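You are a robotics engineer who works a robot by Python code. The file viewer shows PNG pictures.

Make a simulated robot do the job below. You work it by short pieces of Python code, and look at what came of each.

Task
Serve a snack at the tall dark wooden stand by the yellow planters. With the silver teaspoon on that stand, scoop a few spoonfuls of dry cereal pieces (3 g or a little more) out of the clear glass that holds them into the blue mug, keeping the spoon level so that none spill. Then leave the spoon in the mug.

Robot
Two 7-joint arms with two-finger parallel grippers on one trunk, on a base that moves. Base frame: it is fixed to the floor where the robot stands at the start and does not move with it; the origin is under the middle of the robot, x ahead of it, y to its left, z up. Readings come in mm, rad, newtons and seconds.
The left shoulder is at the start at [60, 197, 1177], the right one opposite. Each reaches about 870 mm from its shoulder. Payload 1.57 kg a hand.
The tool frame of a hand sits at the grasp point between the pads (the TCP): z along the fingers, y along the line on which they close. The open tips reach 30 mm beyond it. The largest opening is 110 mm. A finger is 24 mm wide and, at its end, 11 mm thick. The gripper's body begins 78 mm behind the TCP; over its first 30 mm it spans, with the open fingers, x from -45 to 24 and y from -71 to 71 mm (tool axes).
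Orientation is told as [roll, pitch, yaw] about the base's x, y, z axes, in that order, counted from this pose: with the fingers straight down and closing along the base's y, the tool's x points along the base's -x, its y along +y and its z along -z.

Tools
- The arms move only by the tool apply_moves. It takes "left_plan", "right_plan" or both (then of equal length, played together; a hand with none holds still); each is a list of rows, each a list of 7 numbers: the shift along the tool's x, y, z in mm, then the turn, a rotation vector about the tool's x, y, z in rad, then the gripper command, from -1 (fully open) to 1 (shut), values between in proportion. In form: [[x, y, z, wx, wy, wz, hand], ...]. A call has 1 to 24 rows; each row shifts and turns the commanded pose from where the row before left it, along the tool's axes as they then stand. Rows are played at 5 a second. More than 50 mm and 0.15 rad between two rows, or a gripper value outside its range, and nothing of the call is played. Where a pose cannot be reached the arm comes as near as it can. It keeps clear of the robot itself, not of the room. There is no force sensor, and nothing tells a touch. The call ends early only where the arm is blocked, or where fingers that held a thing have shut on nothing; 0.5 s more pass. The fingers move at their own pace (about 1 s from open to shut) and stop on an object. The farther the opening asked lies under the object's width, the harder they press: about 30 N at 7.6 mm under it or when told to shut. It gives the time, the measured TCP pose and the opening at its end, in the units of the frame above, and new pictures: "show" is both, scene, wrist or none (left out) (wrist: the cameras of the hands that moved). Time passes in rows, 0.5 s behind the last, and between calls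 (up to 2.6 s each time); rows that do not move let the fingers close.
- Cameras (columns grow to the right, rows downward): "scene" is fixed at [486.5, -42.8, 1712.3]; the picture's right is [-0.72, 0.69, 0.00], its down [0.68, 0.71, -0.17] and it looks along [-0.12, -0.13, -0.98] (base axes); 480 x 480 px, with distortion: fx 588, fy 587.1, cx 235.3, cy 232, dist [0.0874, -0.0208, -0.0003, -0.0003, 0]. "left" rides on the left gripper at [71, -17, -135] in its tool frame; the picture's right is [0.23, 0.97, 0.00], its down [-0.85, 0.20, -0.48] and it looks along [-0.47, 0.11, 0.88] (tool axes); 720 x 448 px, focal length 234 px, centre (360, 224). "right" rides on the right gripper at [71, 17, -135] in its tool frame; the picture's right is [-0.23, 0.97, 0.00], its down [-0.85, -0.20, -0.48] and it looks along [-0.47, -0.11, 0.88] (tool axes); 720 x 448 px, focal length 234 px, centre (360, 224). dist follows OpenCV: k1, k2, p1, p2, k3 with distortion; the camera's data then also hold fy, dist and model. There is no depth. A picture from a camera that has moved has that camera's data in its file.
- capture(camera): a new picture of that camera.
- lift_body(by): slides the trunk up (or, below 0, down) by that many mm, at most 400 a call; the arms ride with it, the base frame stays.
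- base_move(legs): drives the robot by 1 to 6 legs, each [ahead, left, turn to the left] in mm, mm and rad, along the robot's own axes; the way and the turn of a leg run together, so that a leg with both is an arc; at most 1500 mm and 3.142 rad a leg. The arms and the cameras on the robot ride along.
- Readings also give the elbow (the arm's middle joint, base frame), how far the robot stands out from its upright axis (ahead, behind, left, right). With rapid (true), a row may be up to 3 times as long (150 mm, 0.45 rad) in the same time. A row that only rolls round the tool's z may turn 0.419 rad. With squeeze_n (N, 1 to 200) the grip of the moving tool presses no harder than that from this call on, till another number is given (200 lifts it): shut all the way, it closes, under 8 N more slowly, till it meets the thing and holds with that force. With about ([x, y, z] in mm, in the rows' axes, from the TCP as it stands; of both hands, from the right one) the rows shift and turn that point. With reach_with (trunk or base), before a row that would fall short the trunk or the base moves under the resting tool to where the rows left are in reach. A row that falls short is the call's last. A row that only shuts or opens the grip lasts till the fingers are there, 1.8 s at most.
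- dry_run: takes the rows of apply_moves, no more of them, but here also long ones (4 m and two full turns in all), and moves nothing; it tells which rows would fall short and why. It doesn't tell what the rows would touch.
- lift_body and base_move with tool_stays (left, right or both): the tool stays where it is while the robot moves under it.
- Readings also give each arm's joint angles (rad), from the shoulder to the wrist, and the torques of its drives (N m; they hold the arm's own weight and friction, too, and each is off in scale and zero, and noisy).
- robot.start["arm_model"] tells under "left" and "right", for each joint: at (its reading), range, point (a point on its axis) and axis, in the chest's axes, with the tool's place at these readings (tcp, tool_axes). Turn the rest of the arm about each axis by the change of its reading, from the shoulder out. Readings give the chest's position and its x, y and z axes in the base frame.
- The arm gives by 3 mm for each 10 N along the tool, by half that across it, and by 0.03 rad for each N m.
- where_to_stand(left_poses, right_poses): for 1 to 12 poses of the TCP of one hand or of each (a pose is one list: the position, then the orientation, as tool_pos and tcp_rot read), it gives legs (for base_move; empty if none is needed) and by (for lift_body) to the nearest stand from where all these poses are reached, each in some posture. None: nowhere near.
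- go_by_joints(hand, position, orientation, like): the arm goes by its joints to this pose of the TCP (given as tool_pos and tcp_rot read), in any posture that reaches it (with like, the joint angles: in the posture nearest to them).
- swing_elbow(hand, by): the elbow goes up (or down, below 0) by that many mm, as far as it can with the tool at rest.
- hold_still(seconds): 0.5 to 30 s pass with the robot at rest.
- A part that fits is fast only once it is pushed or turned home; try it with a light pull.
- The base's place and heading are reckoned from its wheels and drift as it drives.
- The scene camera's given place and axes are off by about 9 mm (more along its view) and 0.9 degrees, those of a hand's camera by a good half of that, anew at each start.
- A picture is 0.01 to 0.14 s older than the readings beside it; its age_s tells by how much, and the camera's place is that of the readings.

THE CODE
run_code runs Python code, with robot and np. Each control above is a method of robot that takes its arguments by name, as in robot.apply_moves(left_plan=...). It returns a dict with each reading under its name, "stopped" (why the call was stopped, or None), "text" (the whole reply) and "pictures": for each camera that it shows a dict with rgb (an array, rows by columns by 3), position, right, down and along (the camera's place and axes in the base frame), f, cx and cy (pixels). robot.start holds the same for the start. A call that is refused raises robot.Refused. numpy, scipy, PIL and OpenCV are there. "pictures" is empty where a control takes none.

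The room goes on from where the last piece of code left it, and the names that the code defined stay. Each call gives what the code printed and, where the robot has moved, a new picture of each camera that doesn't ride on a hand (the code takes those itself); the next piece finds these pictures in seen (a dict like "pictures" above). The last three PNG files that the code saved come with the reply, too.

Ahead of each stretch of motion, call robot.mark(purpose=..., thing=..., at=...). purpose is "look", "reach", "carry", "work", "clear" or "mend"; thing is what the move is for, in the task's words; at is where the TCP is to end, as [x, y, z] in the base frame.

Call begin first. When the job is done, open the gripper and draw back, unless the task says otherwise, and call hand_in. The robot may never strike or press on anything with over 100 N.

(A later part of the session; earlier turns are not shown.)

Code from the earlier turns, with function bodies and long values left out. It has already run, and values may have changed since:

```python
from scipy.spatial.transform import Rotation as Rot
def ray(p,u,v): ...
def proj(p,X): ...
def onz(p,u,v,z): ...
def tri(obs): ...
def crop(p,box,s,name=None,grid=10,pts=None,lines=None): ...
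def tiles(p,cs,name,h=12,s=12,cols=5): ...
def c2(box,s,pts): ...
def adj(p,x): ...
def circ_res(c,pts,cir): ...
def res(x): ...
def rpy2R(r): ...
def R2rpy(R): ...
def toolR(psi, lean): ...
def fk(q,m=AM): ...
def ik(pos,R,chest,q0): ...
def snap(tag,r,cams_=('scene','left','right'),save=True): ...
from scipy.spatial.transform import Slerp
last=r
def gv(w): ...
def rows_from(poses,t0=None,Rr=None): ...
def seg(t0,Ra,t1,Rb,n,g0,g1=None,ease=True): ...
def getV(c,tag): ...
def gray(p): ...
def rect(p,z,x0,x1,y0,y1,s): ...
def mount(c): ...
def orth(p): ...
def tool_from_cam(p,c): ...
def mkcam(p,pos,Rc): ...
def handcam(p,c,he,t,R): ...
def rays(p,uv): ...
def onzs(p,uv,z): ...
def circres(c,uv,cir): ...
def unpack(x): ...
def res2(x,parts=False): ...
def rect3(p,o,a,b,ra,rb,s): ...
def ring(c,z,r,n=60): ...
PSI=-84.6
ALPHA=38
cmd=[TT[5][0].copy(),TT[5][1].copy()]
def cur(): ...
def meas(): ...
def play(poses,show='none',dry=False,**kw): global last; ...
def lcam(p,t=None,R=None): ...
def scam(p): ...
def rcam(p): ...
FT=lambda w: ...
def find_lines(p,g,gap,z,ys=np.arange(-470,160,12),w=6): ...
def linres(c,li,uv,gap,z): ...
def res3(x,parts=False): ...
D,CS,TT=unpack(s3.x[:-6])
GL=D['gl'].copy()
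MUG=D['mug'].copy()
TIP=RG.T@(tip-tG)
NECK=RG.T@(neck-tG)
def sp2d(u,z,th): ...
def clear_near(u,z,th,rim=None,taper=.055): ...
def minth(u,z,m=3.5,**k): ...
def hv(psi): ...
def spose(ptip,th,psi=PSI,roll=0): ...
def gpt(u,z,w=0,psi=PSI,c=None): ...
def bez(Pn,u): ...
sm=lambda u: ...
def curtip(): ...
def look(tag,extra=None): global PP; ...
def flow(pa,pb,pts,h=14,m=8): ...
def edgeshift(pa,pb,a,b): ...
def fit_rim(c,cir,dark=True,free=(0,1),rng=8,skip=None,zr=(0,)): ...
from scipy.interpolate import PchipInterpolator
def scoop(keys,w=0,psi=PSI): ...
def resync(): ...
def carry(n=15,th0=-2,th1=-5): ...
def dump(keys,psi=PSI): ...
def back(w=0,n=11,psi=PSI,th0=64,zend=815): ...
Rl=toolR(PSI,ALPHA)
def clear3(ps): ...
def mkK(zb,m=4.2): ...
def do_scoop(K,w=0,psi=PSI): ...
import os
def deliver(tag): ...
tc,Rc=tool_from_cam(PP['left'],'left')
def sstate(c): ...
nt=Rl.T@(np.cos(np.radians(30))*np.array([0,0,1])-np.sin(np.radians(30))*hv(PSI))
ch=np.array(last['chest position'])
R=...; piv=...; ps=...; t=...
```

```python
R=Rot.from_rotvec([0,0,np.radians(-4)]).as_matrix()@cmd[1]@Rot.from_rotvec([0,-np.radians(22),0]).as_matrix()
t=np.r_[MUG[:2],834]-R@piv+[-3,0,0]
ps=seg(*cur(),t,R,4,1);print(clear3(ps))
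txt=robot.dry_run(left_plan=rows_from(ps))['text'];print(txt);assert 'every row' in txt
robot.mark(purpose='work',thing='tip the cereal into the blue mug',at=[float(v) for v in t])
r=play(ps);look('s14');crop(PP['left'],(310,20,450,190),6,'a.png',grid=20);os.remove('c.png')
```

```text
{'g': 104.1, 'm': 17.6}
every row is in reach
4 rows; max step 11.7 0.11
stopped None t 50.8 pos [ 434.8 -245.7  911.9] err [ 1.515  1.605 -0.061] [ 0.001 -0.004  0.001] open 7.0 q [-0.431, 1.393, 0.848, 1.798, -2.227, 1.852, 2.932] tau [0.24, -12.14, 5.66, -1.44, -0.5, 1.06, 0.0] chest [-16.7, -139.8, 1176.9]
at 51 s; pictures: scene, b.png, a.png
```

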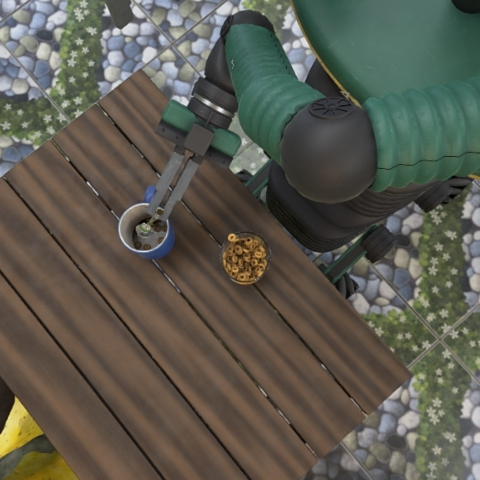

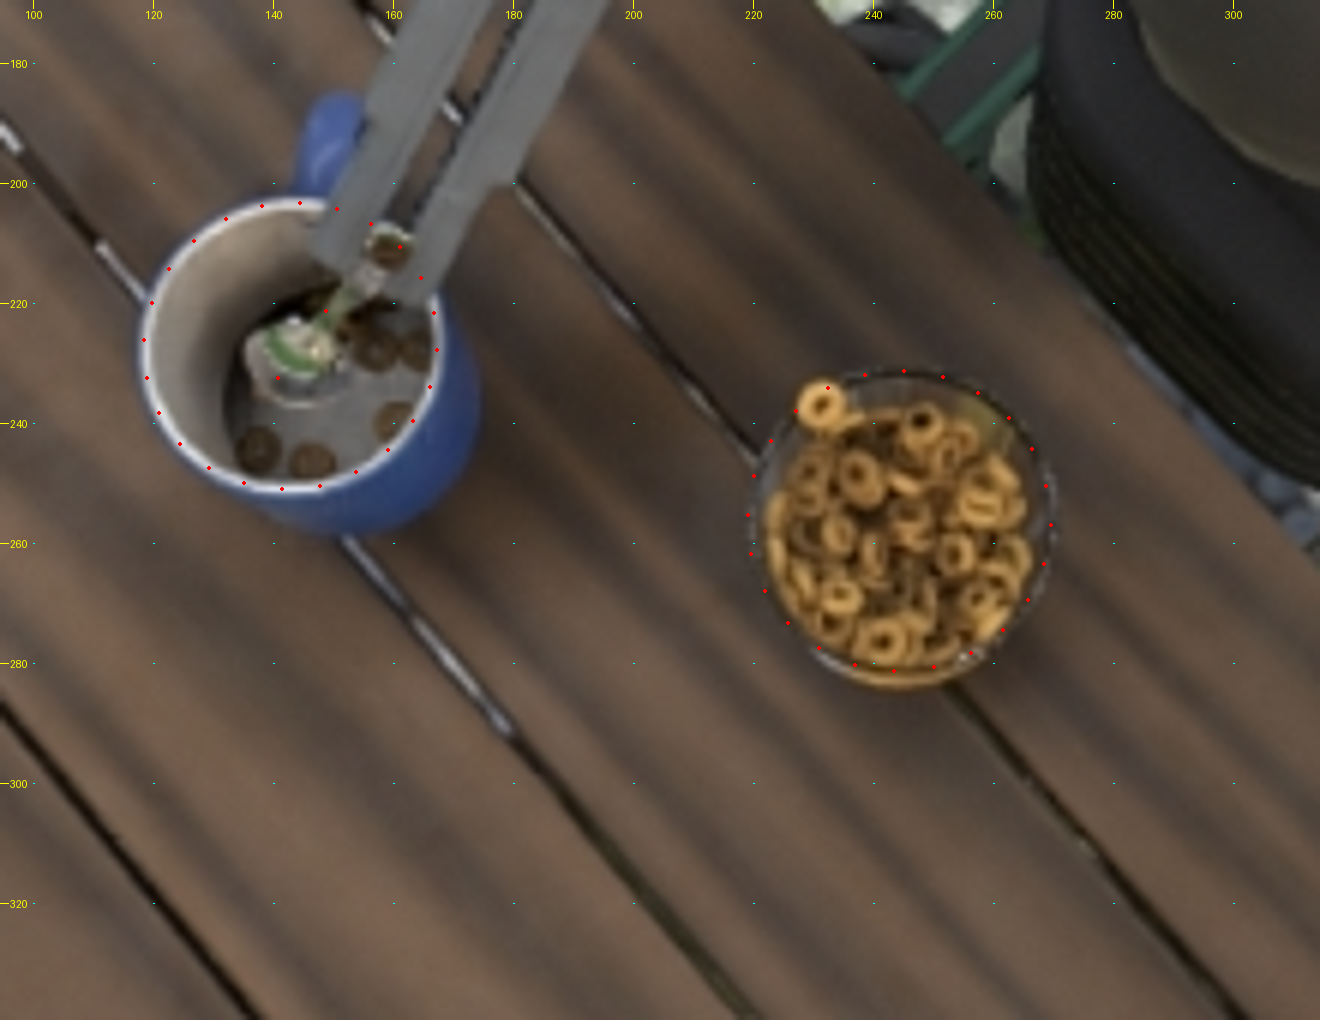

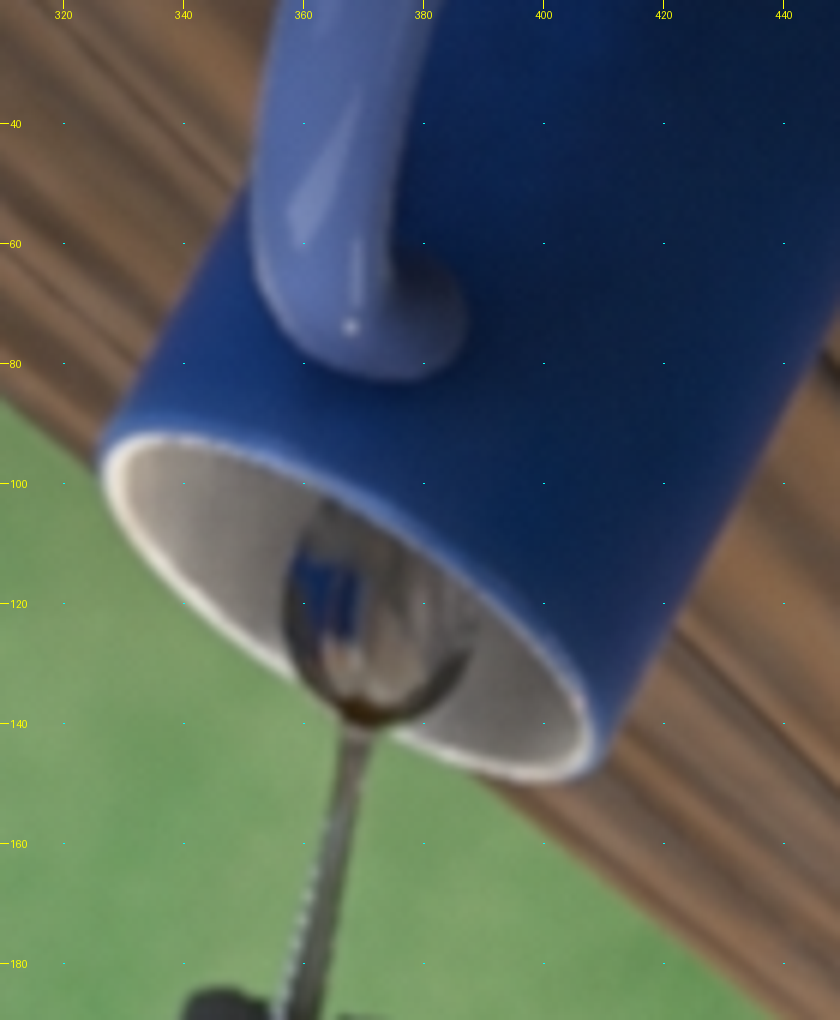

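```python
resync()
Rb=toolR(PSI,ALPHA-64);sl=Slerp([0,1],Rot.from_matrix([cmd[1],Rb]))
Rmid=spose([0,0,0],68,PSI,50)[1];sl=Slerp([0,1],Rot.from_matrix([cmd[1],Rmid]))
p0=curtip();p1=np.r_[MUG[:2],842]+[0,3,0];ps=[]
for i in range(1,7):
    u=i/6;u=.6*u+.4*sm(u);R=sl(min(u,1)).as_matrix();ps.append((p0+(p1-p0)*u-R@TIP,R,1.0))
print(clear3(ps));txt=robot.dry_run(left_plan=rows_from(ps))['text'];print(txt);assert 'every row' in txt
robot.mark(purpose='carry',thing='silver teaspoon to the clear glass',at=[float(v) for v in ps[-1][0]])
r=play(ps);look('s15');crop(PP['left'],(310,20,500,190),6,'a.png',grid=20)
print('scene',fit_rim(scam(PP['scene']),GL,rng=3),fit_rim(scam(PP['scene']),MUG,False,rng=3),'right',fit_rim(rcam(PP['right']),GL,rng=4))
```

```text
sync [ 1.515  1.605 -0.061] [-0.422  0.422 -1.104]
{'g': 101.1, 'm': 17.7}
every row is in reach
6 rows; max step 11.7 0.113
stopped None t 52.4 pos [ 465.  -222.8  954.9] err [ 0.312 -1.653  1.269] [-0.001 -0.002 -0.003] open 7.0 q [-0.093, 1.276, 1.203, 1.752, -1.878, 1.63, 2.772] tau [0.54, -12.1, 8.06, -1.99, -0.43, 0.7, -0.02] chest [-17.6, -138.4, 1175.2]
scene [ 0.3  0.4 -0.8  0. ] [ 2.  -0.2  0.8  0. ] right [ 1.69 -1.2   1.4   0.  ]
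at 52 s; pictures: scene, b.png, c.png, a.png
```

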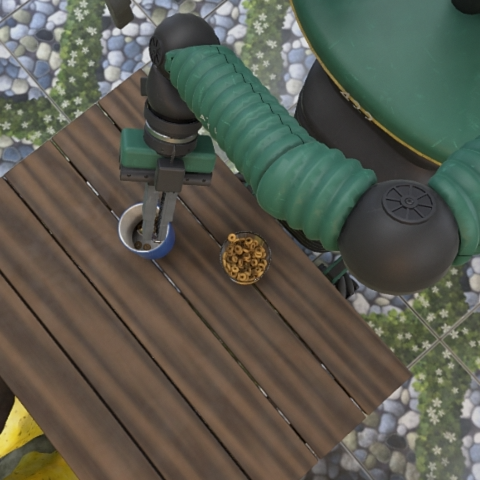

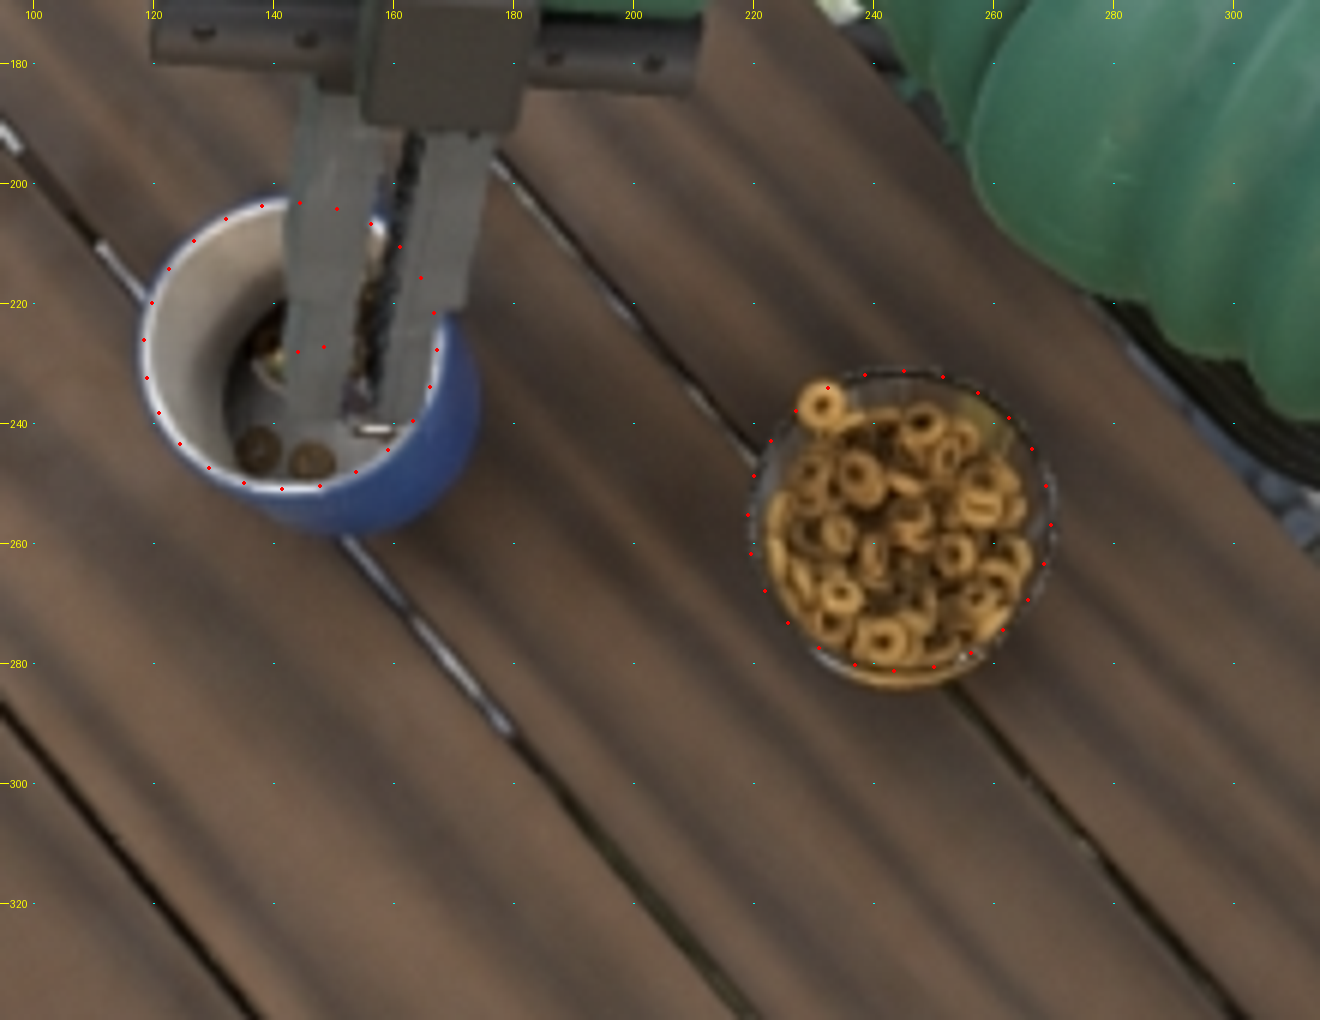

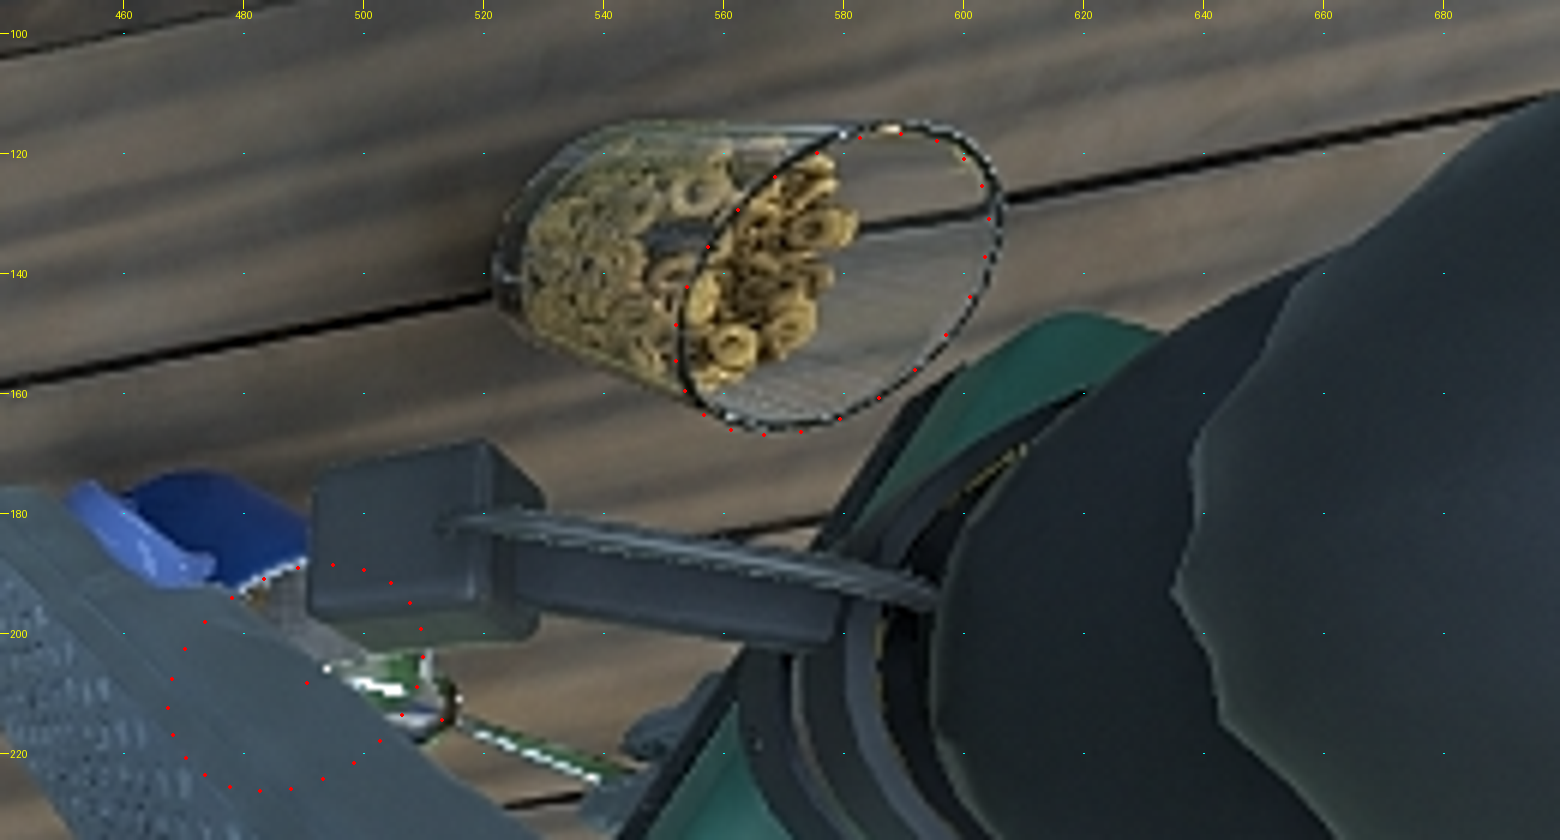

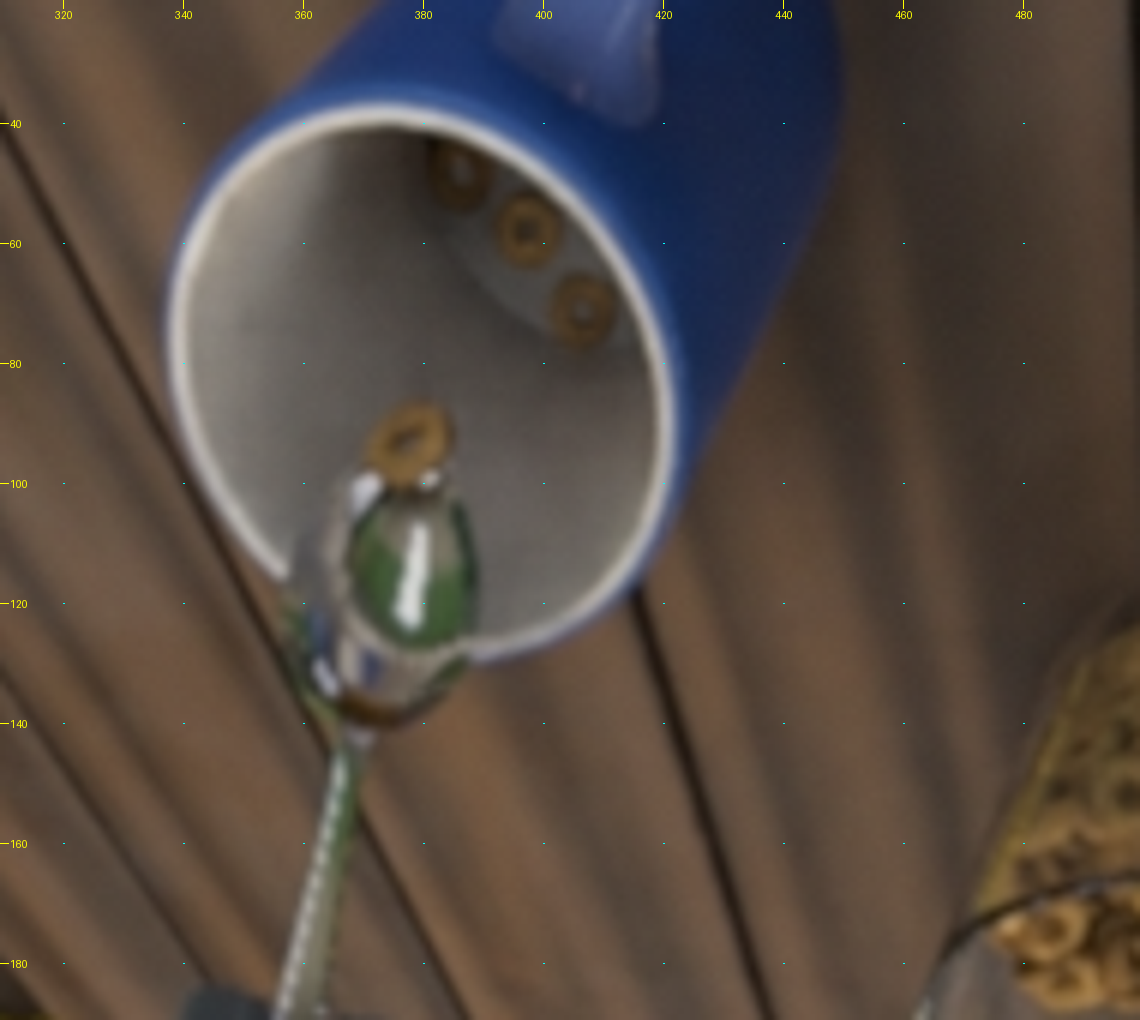

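```python
resync()
GL[:2]+=[-0.7,0.8];MUG[:2]+=[-0.3,0.3]
RP=onz(CS[0],231.4,236.8,837);rad=np.r_[(RP-GL[:3])[:2],0];print(RP,np.linalg.norm(rad));rad/=np.linalg.norm(rad)
p0=curtip();p1=np.r_[GL[:2],851]+29*rad;Rb=toolR(PSI,ALPHA-62);sl=Slerp([0,1],Rot.from_matrix([cmd[1],Rb]));ps=[]
n=11
for i in range(1,n+1):
    u=i/n;ue=.3*u+.7*sm(u);R=sl(min(ue,1)).as_matrix();p=bez([p0,p0+[-5,8,30],p1+[8,-10,22],p1],ue);ps.append((p-R@TIP,R,1.0))
print(clear3(ps));txt=robot.dry_run(left_plan=rows_from(ps))['text'];print(txt);assert 'every row' in txt
robot.mark(purpose='carry',thing='silver teaspoon to the clear glass',at=[float(v) for v in ps[-1][0]])
r=play(ps);look('s16');resync()
print('left',fit_rim(lcam(PP['left']),GL,rng=5,zr=range(-3,4)))
crop(PP['left'],(320,70,450,200),9,'a.png',grid=10,pts=proj(lcam(PP['left']),np.vstack([[curtip(),RP],ring(GL,GL[2],GL[3],25)])))
crop(PP['right'],(530,110,630,180),12,'c.png',grid=10,pts=proj(CS[6],np.vstack([[curtip(),RP],ring(GL,GL[2],GL[3],25)])))
```

```text
sync [ 0.312 -1.653  1.269] [-2.488 -1.686  1.009]
[ 395.765 -150.074  837.   ] 36.314404759650095
{'g': 16.4, 'm': 19.9}
every row is in reach
11 rows; max step 22.8 0.108
stopped None t 55.2 pos [ 394.9 -108.5  963.3] err [ 1.783 -0.344  0.694] [ 0.006  0.001 -0.002] open 7.0 q [0.073, 0.96, 0.995, 1.77, -1.031, 1.405, 3.014] tau [0.34, -11.13, 6.18, -3.39, -0.1, 0.5, 0.09] chest [-17.0, -139.3, 1176.4]
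sync [ 1.783 -0.344  0.694] [ 0.202 -0.356 -0.403]
left [ 1.55  0.2  -2.    1.  ]
at 55 s; pictures: scene, b.png, a.png, c.png
```

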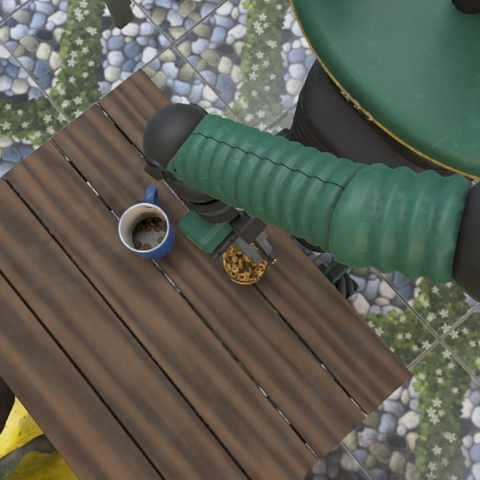

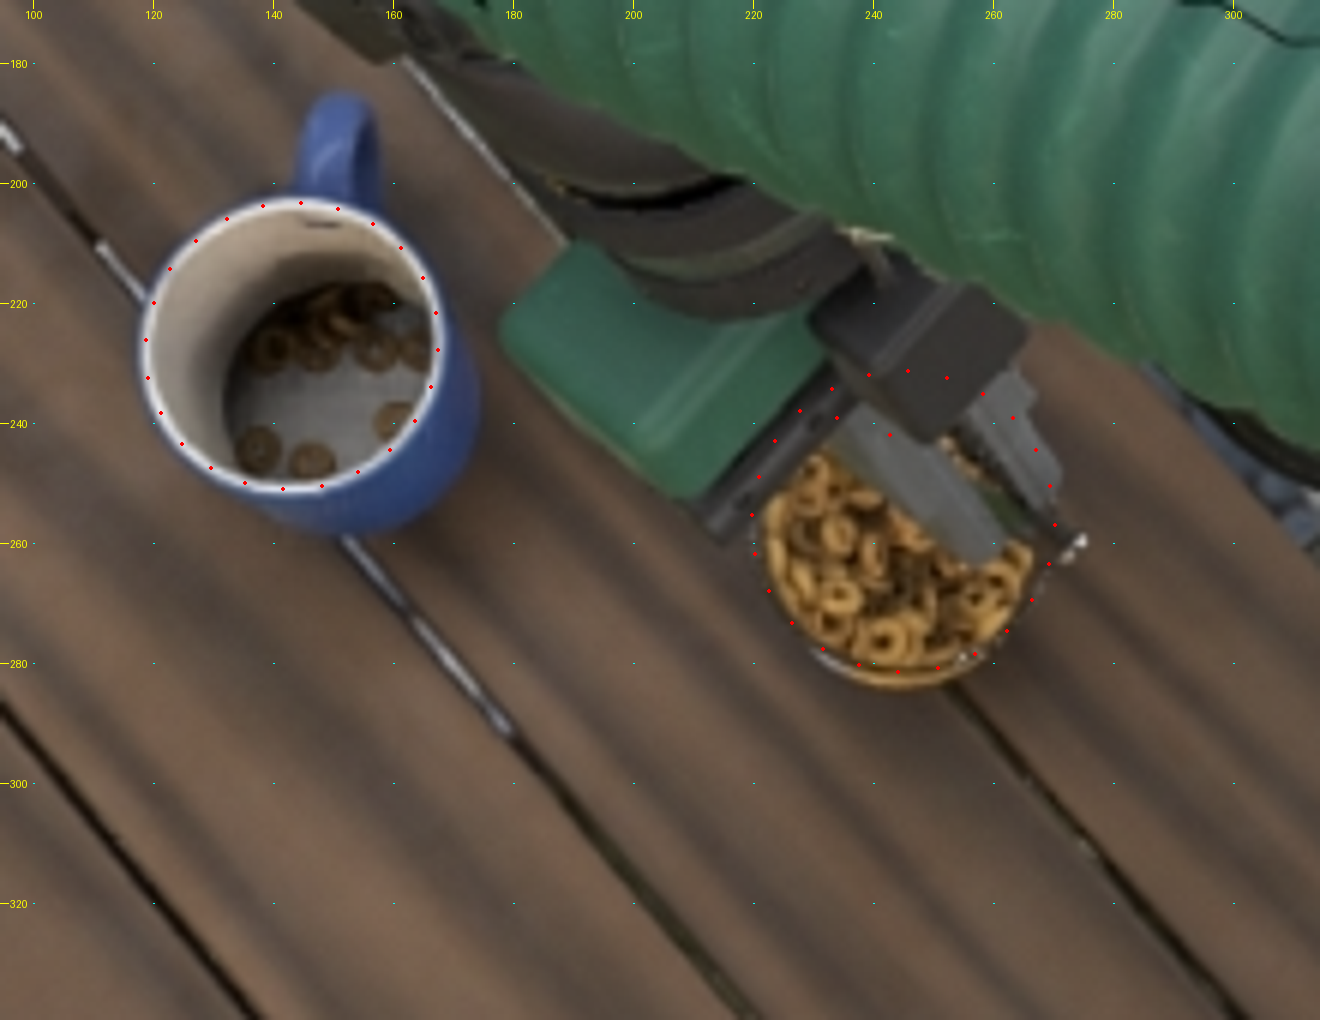

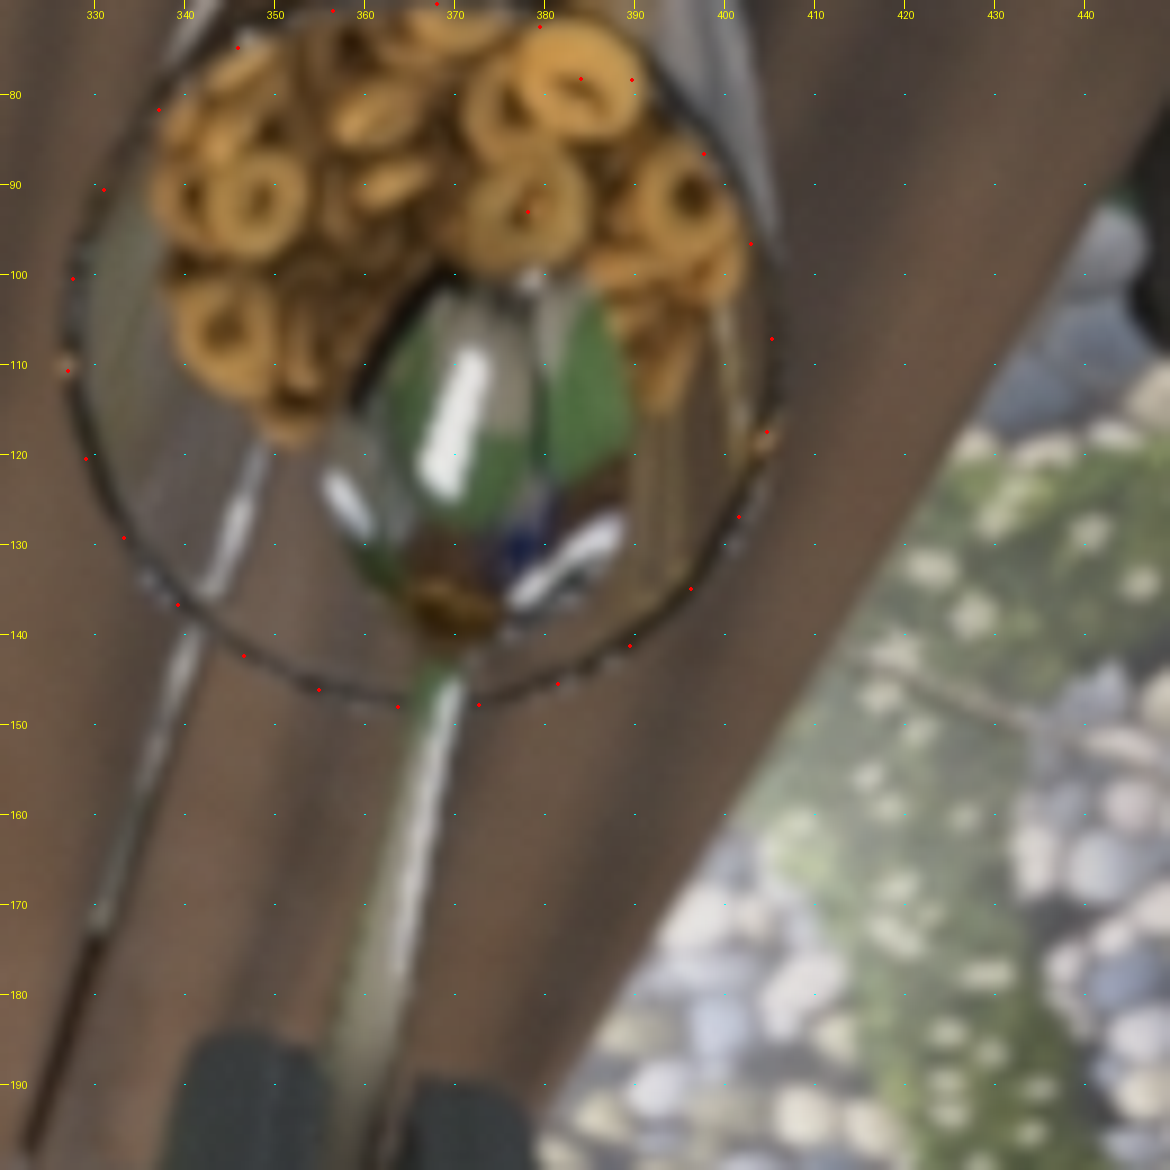

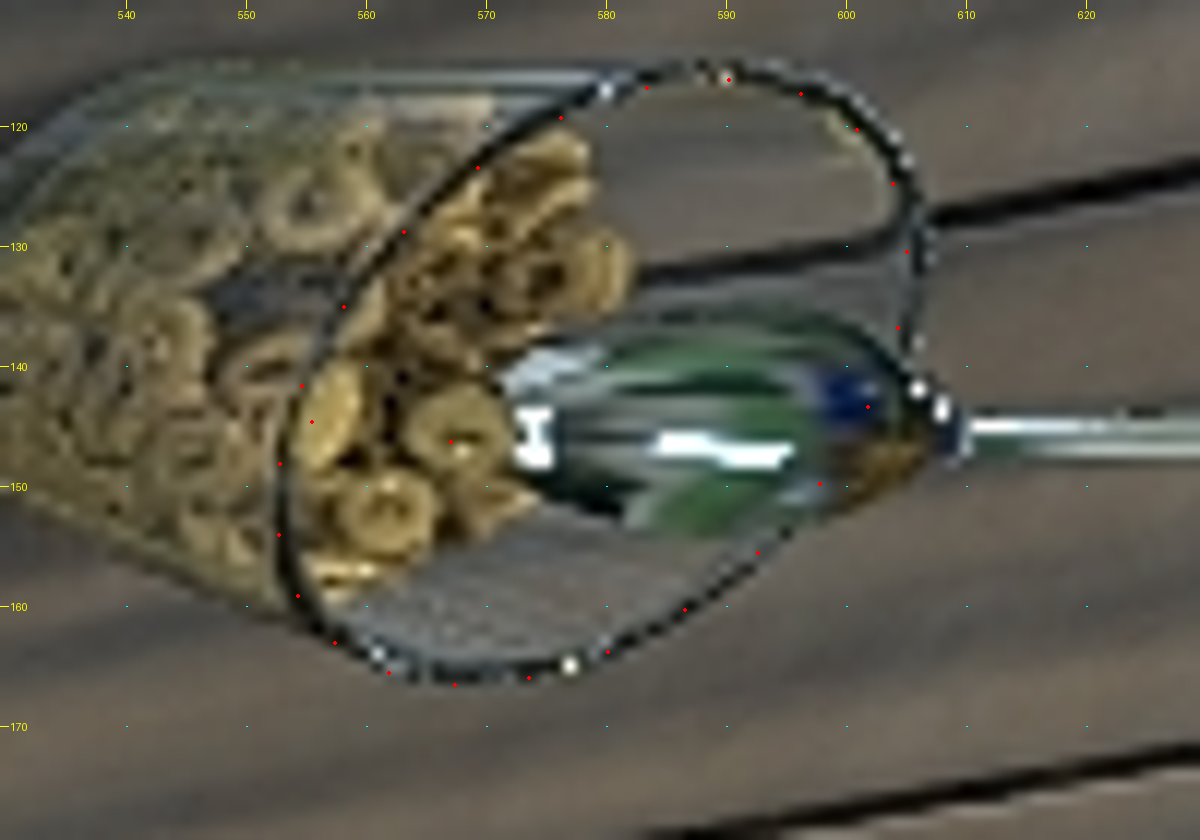

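```python
PS2=-92
p0=curtip();ps=[]
for dz,dr in ((-5,.5),(-11,.7),(-17,.5),(-23,-1.5)): ps.append(spose(p0+[0,0,dz]+dr*rad,62))
pa=p0+[0,0,-23]-1.5*rad;pb_=gpt(-11,815,0,PS2)
for u in (.15,.4,.68,.9,1): ps.append(spose(pa+(pb_-pa)*u,62+6*u,PSI+(PS2-PSI)*u))
print(clear3(ps));txt=robot.dry_run(left_plan=rows_from(ps))['text'];print(txt);assert 'every row' in txt
robot.mark(purpose='mend',thing='cereal piece on the rim of the clear glass',at=[float(v) for v in ps[-1][0]])
r=play(ps);look('s17');resync()
print('left',fit_rim(lcam(PP['left']),GL,rng=5,zr=range(-3,4)))
crop(PP['left'],(300,10,470,170),7,'a.png',grid=10,pts=proj(lcam(PP['left']),np.vstack([[curtip(),RP],ring(GL,GL[2],GL[3],25)])))
```

```text
{'g': 7.1, 'm': 98.8}
every row is in reach
9 rows; max step 8.2 0.047
stopped None t 57.3 pos [403.4 -78.8 928.7] err [ 1.693  1.321 -0.94 ] [-0.007  0.     0.002] open 7.0 q [0.003, 0.969, 0.84, 1.806, -1.105, 1.342, 2.939] tau [0.3, -11.38, 5.31, -3.02, -0.11, 0.59, 0.0] chest [-17.0, -139.4, 1176.5]
sync [ 1.693  1.321 -0.94 ] [-0.275  1.165  0.665]
left [ 1.44  0.8  -0.8   1.  ]
at 57 s; pictures: scene, b.png, c.png, a.png
```

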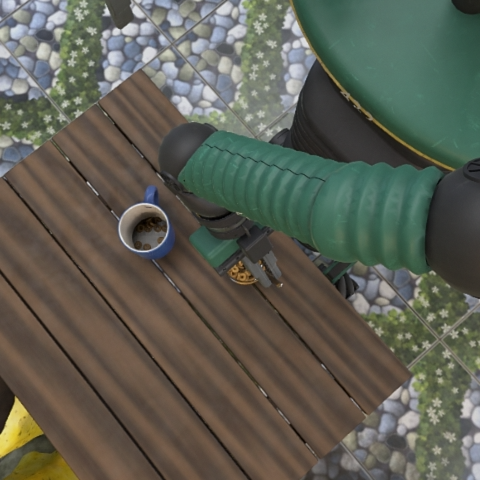

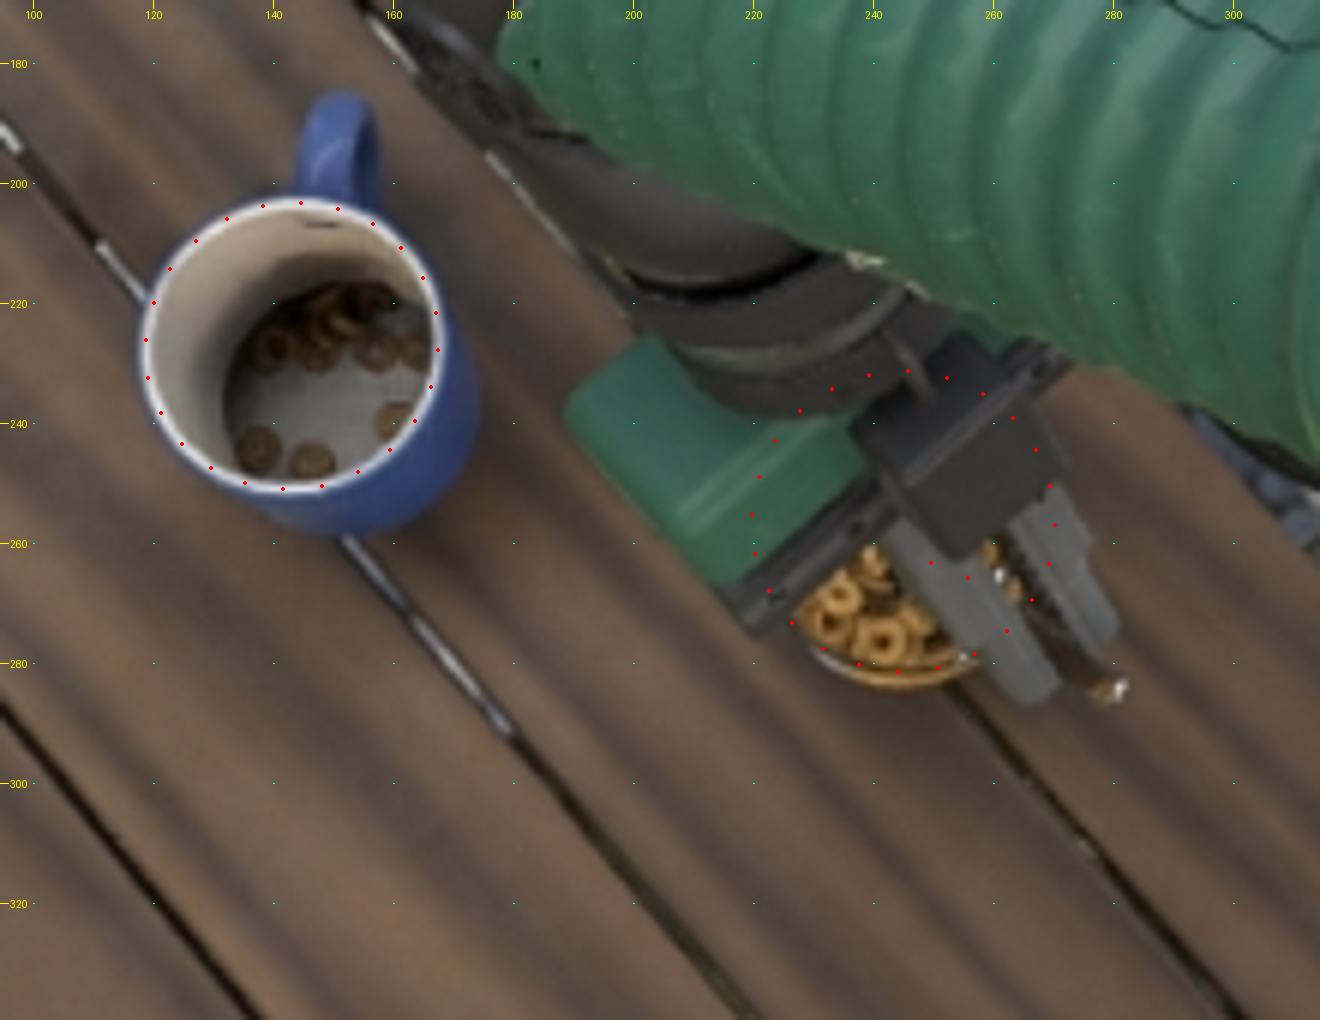

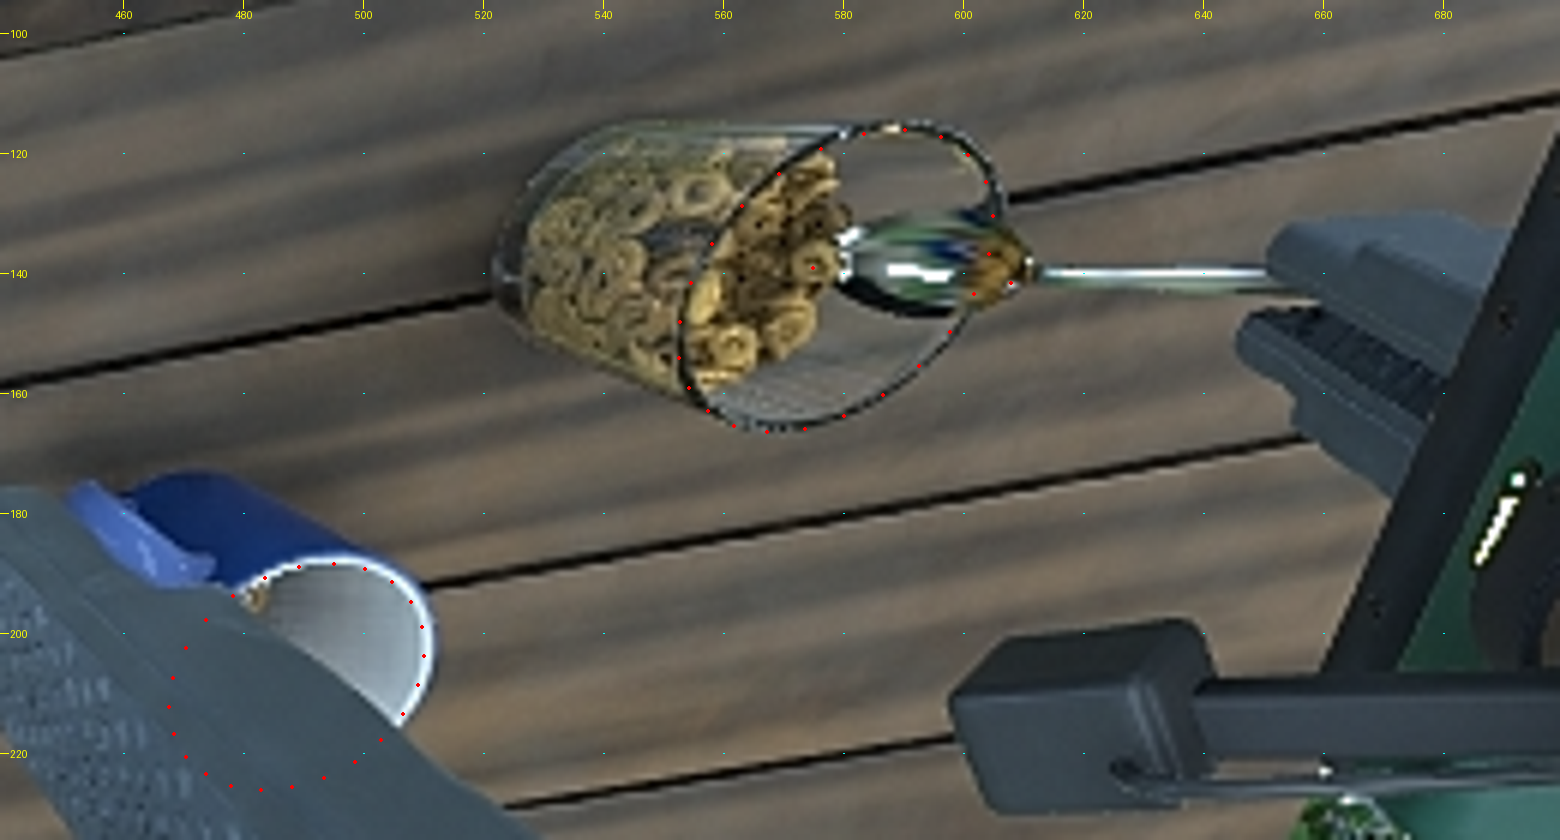

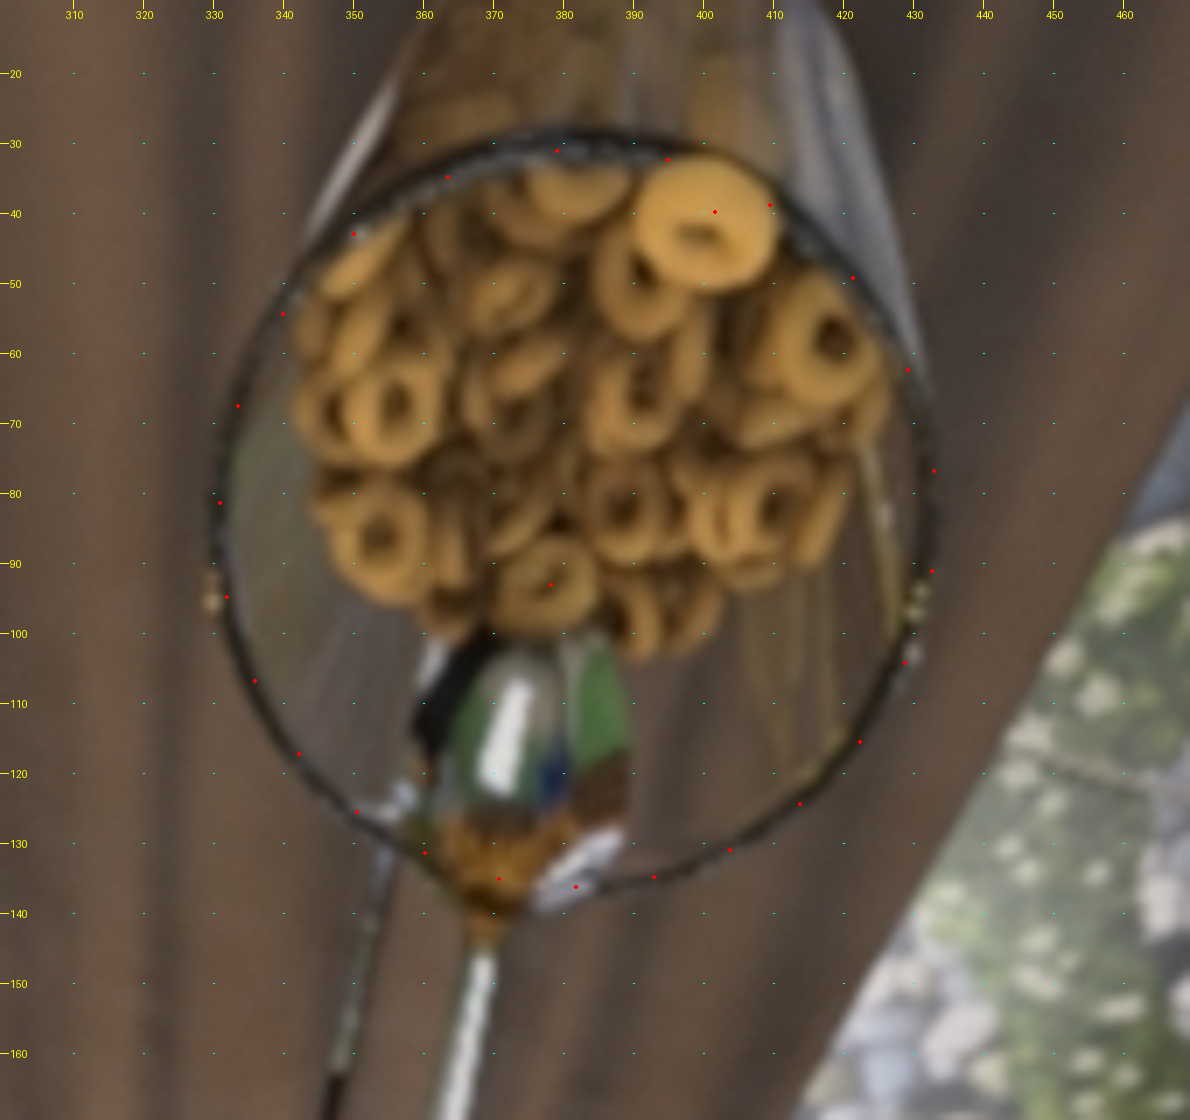

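```python
c=lcam(PP['left']);c=dict(c,position=c['position']-np.array([.8,-.8,1]))
X,e=tri([(c,400.2,41.3),(CS[0],231.4,236.8),(CS[6],556.6-.6,144.2+.4)]);print(X,e,np.linalg.norm(X[:2]-GL[:2]));RP=X
def mkK(zb,m=4.0):
    base=[(0,-11,815),(1,-12,804),(3,-10,zb+12),(5,-5,zb+3.5),(7,2,zb),(9,10,zb+.5),(11,17.5,zb+6),(13,22,zb+16),(15,23.5,zb+16+(836-zb-16)*.29),(17,24,zb+16+(836-zb-16)*.62),(19,23.5,836)]
    K=[(i,u,z,68 if i<2 else min(70,max(minth(u,z,m),66 if i==3 else 0))) for i,u,z in base]
    return K+[(21,22,852,0),(22,22,857,-2)]
def scoop(keys,w=0,psi=PSI,w1=None,psi1=None):
    w1=w if w1 is None else w1;psi1=psi if psi1 is None else psi1
    K=np.array(keys,float);f=PchipInterpolator(K[:,0],K[:,1:]);out=[]
    for i in range(1,int(K[-1,0])+1):
        u,z,th=f(i);a=sm(np.clip((i-3)/14,0,1));p_=psi+(psi1-psi)*a
        out.append(spose(gpt(u,z,w+(w1-w)*a,p_),th,p_))
    return out
K3=mkK(775);print(np.array(K3))
ps=scoop(K3,0,PS2,3,PSI);print(clear3(ps));txt=robot.dry_run(left_plan=rows_from(ps))['text'];print(txt);assert 'every row' in txt
robot.mark(purpose='work',thing='dry cereal pieces in the clear glass',at=[float(v) for v in ps[-1][0]])
r=play(ps);look('s18')
```

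```text
[ 395.739 -149.599  837.925] [0.6, 0.4, 0.4] 35.84789301522446
[[  0.   -11.   815.    68.  ]
 [  1.   -12.   804.    68.  ]
 [  3.   -10.   787.    66.  ]
 [  5.    -5.   778.5   64.  ]
 [  7.     2.   775.    61.5 ]
 [  9.    10.   775.5   56.5 ]
 [ 11.    17.5  781.    50.  ]
 [ 13.    22.   791.    41.5 ]
 [ 15.    23.5  804.05  31.5 ]
 [ 17.    24.   818.9   19.  ]
 [ 19.    23.5  836.     8.  ]
 [ 21.    22.   852.     0.  ]
 [ 22.    22.   857.    -2.  ]]
{'g': 3.3, 'm': 100.1}
every row is in reach
22 rows; max step 10.9 0.11
stopped None t 62.6 pos [394.4 -20.3 873.5] err [-0.3    0.403 -1.083] [0.003 0.003 0.002] open 7.0 q [1.185, 1.419, 1.105, 2.124, -1.037, 0.574, 2.14] tau [-0.42, -9.28, 7.75, 0.45, 0.27, -0.5, 0.03] chest [-17.4, -137.7, 1175.0]
at 63 s; pictures: scene, a.png, b.png, c.png
```

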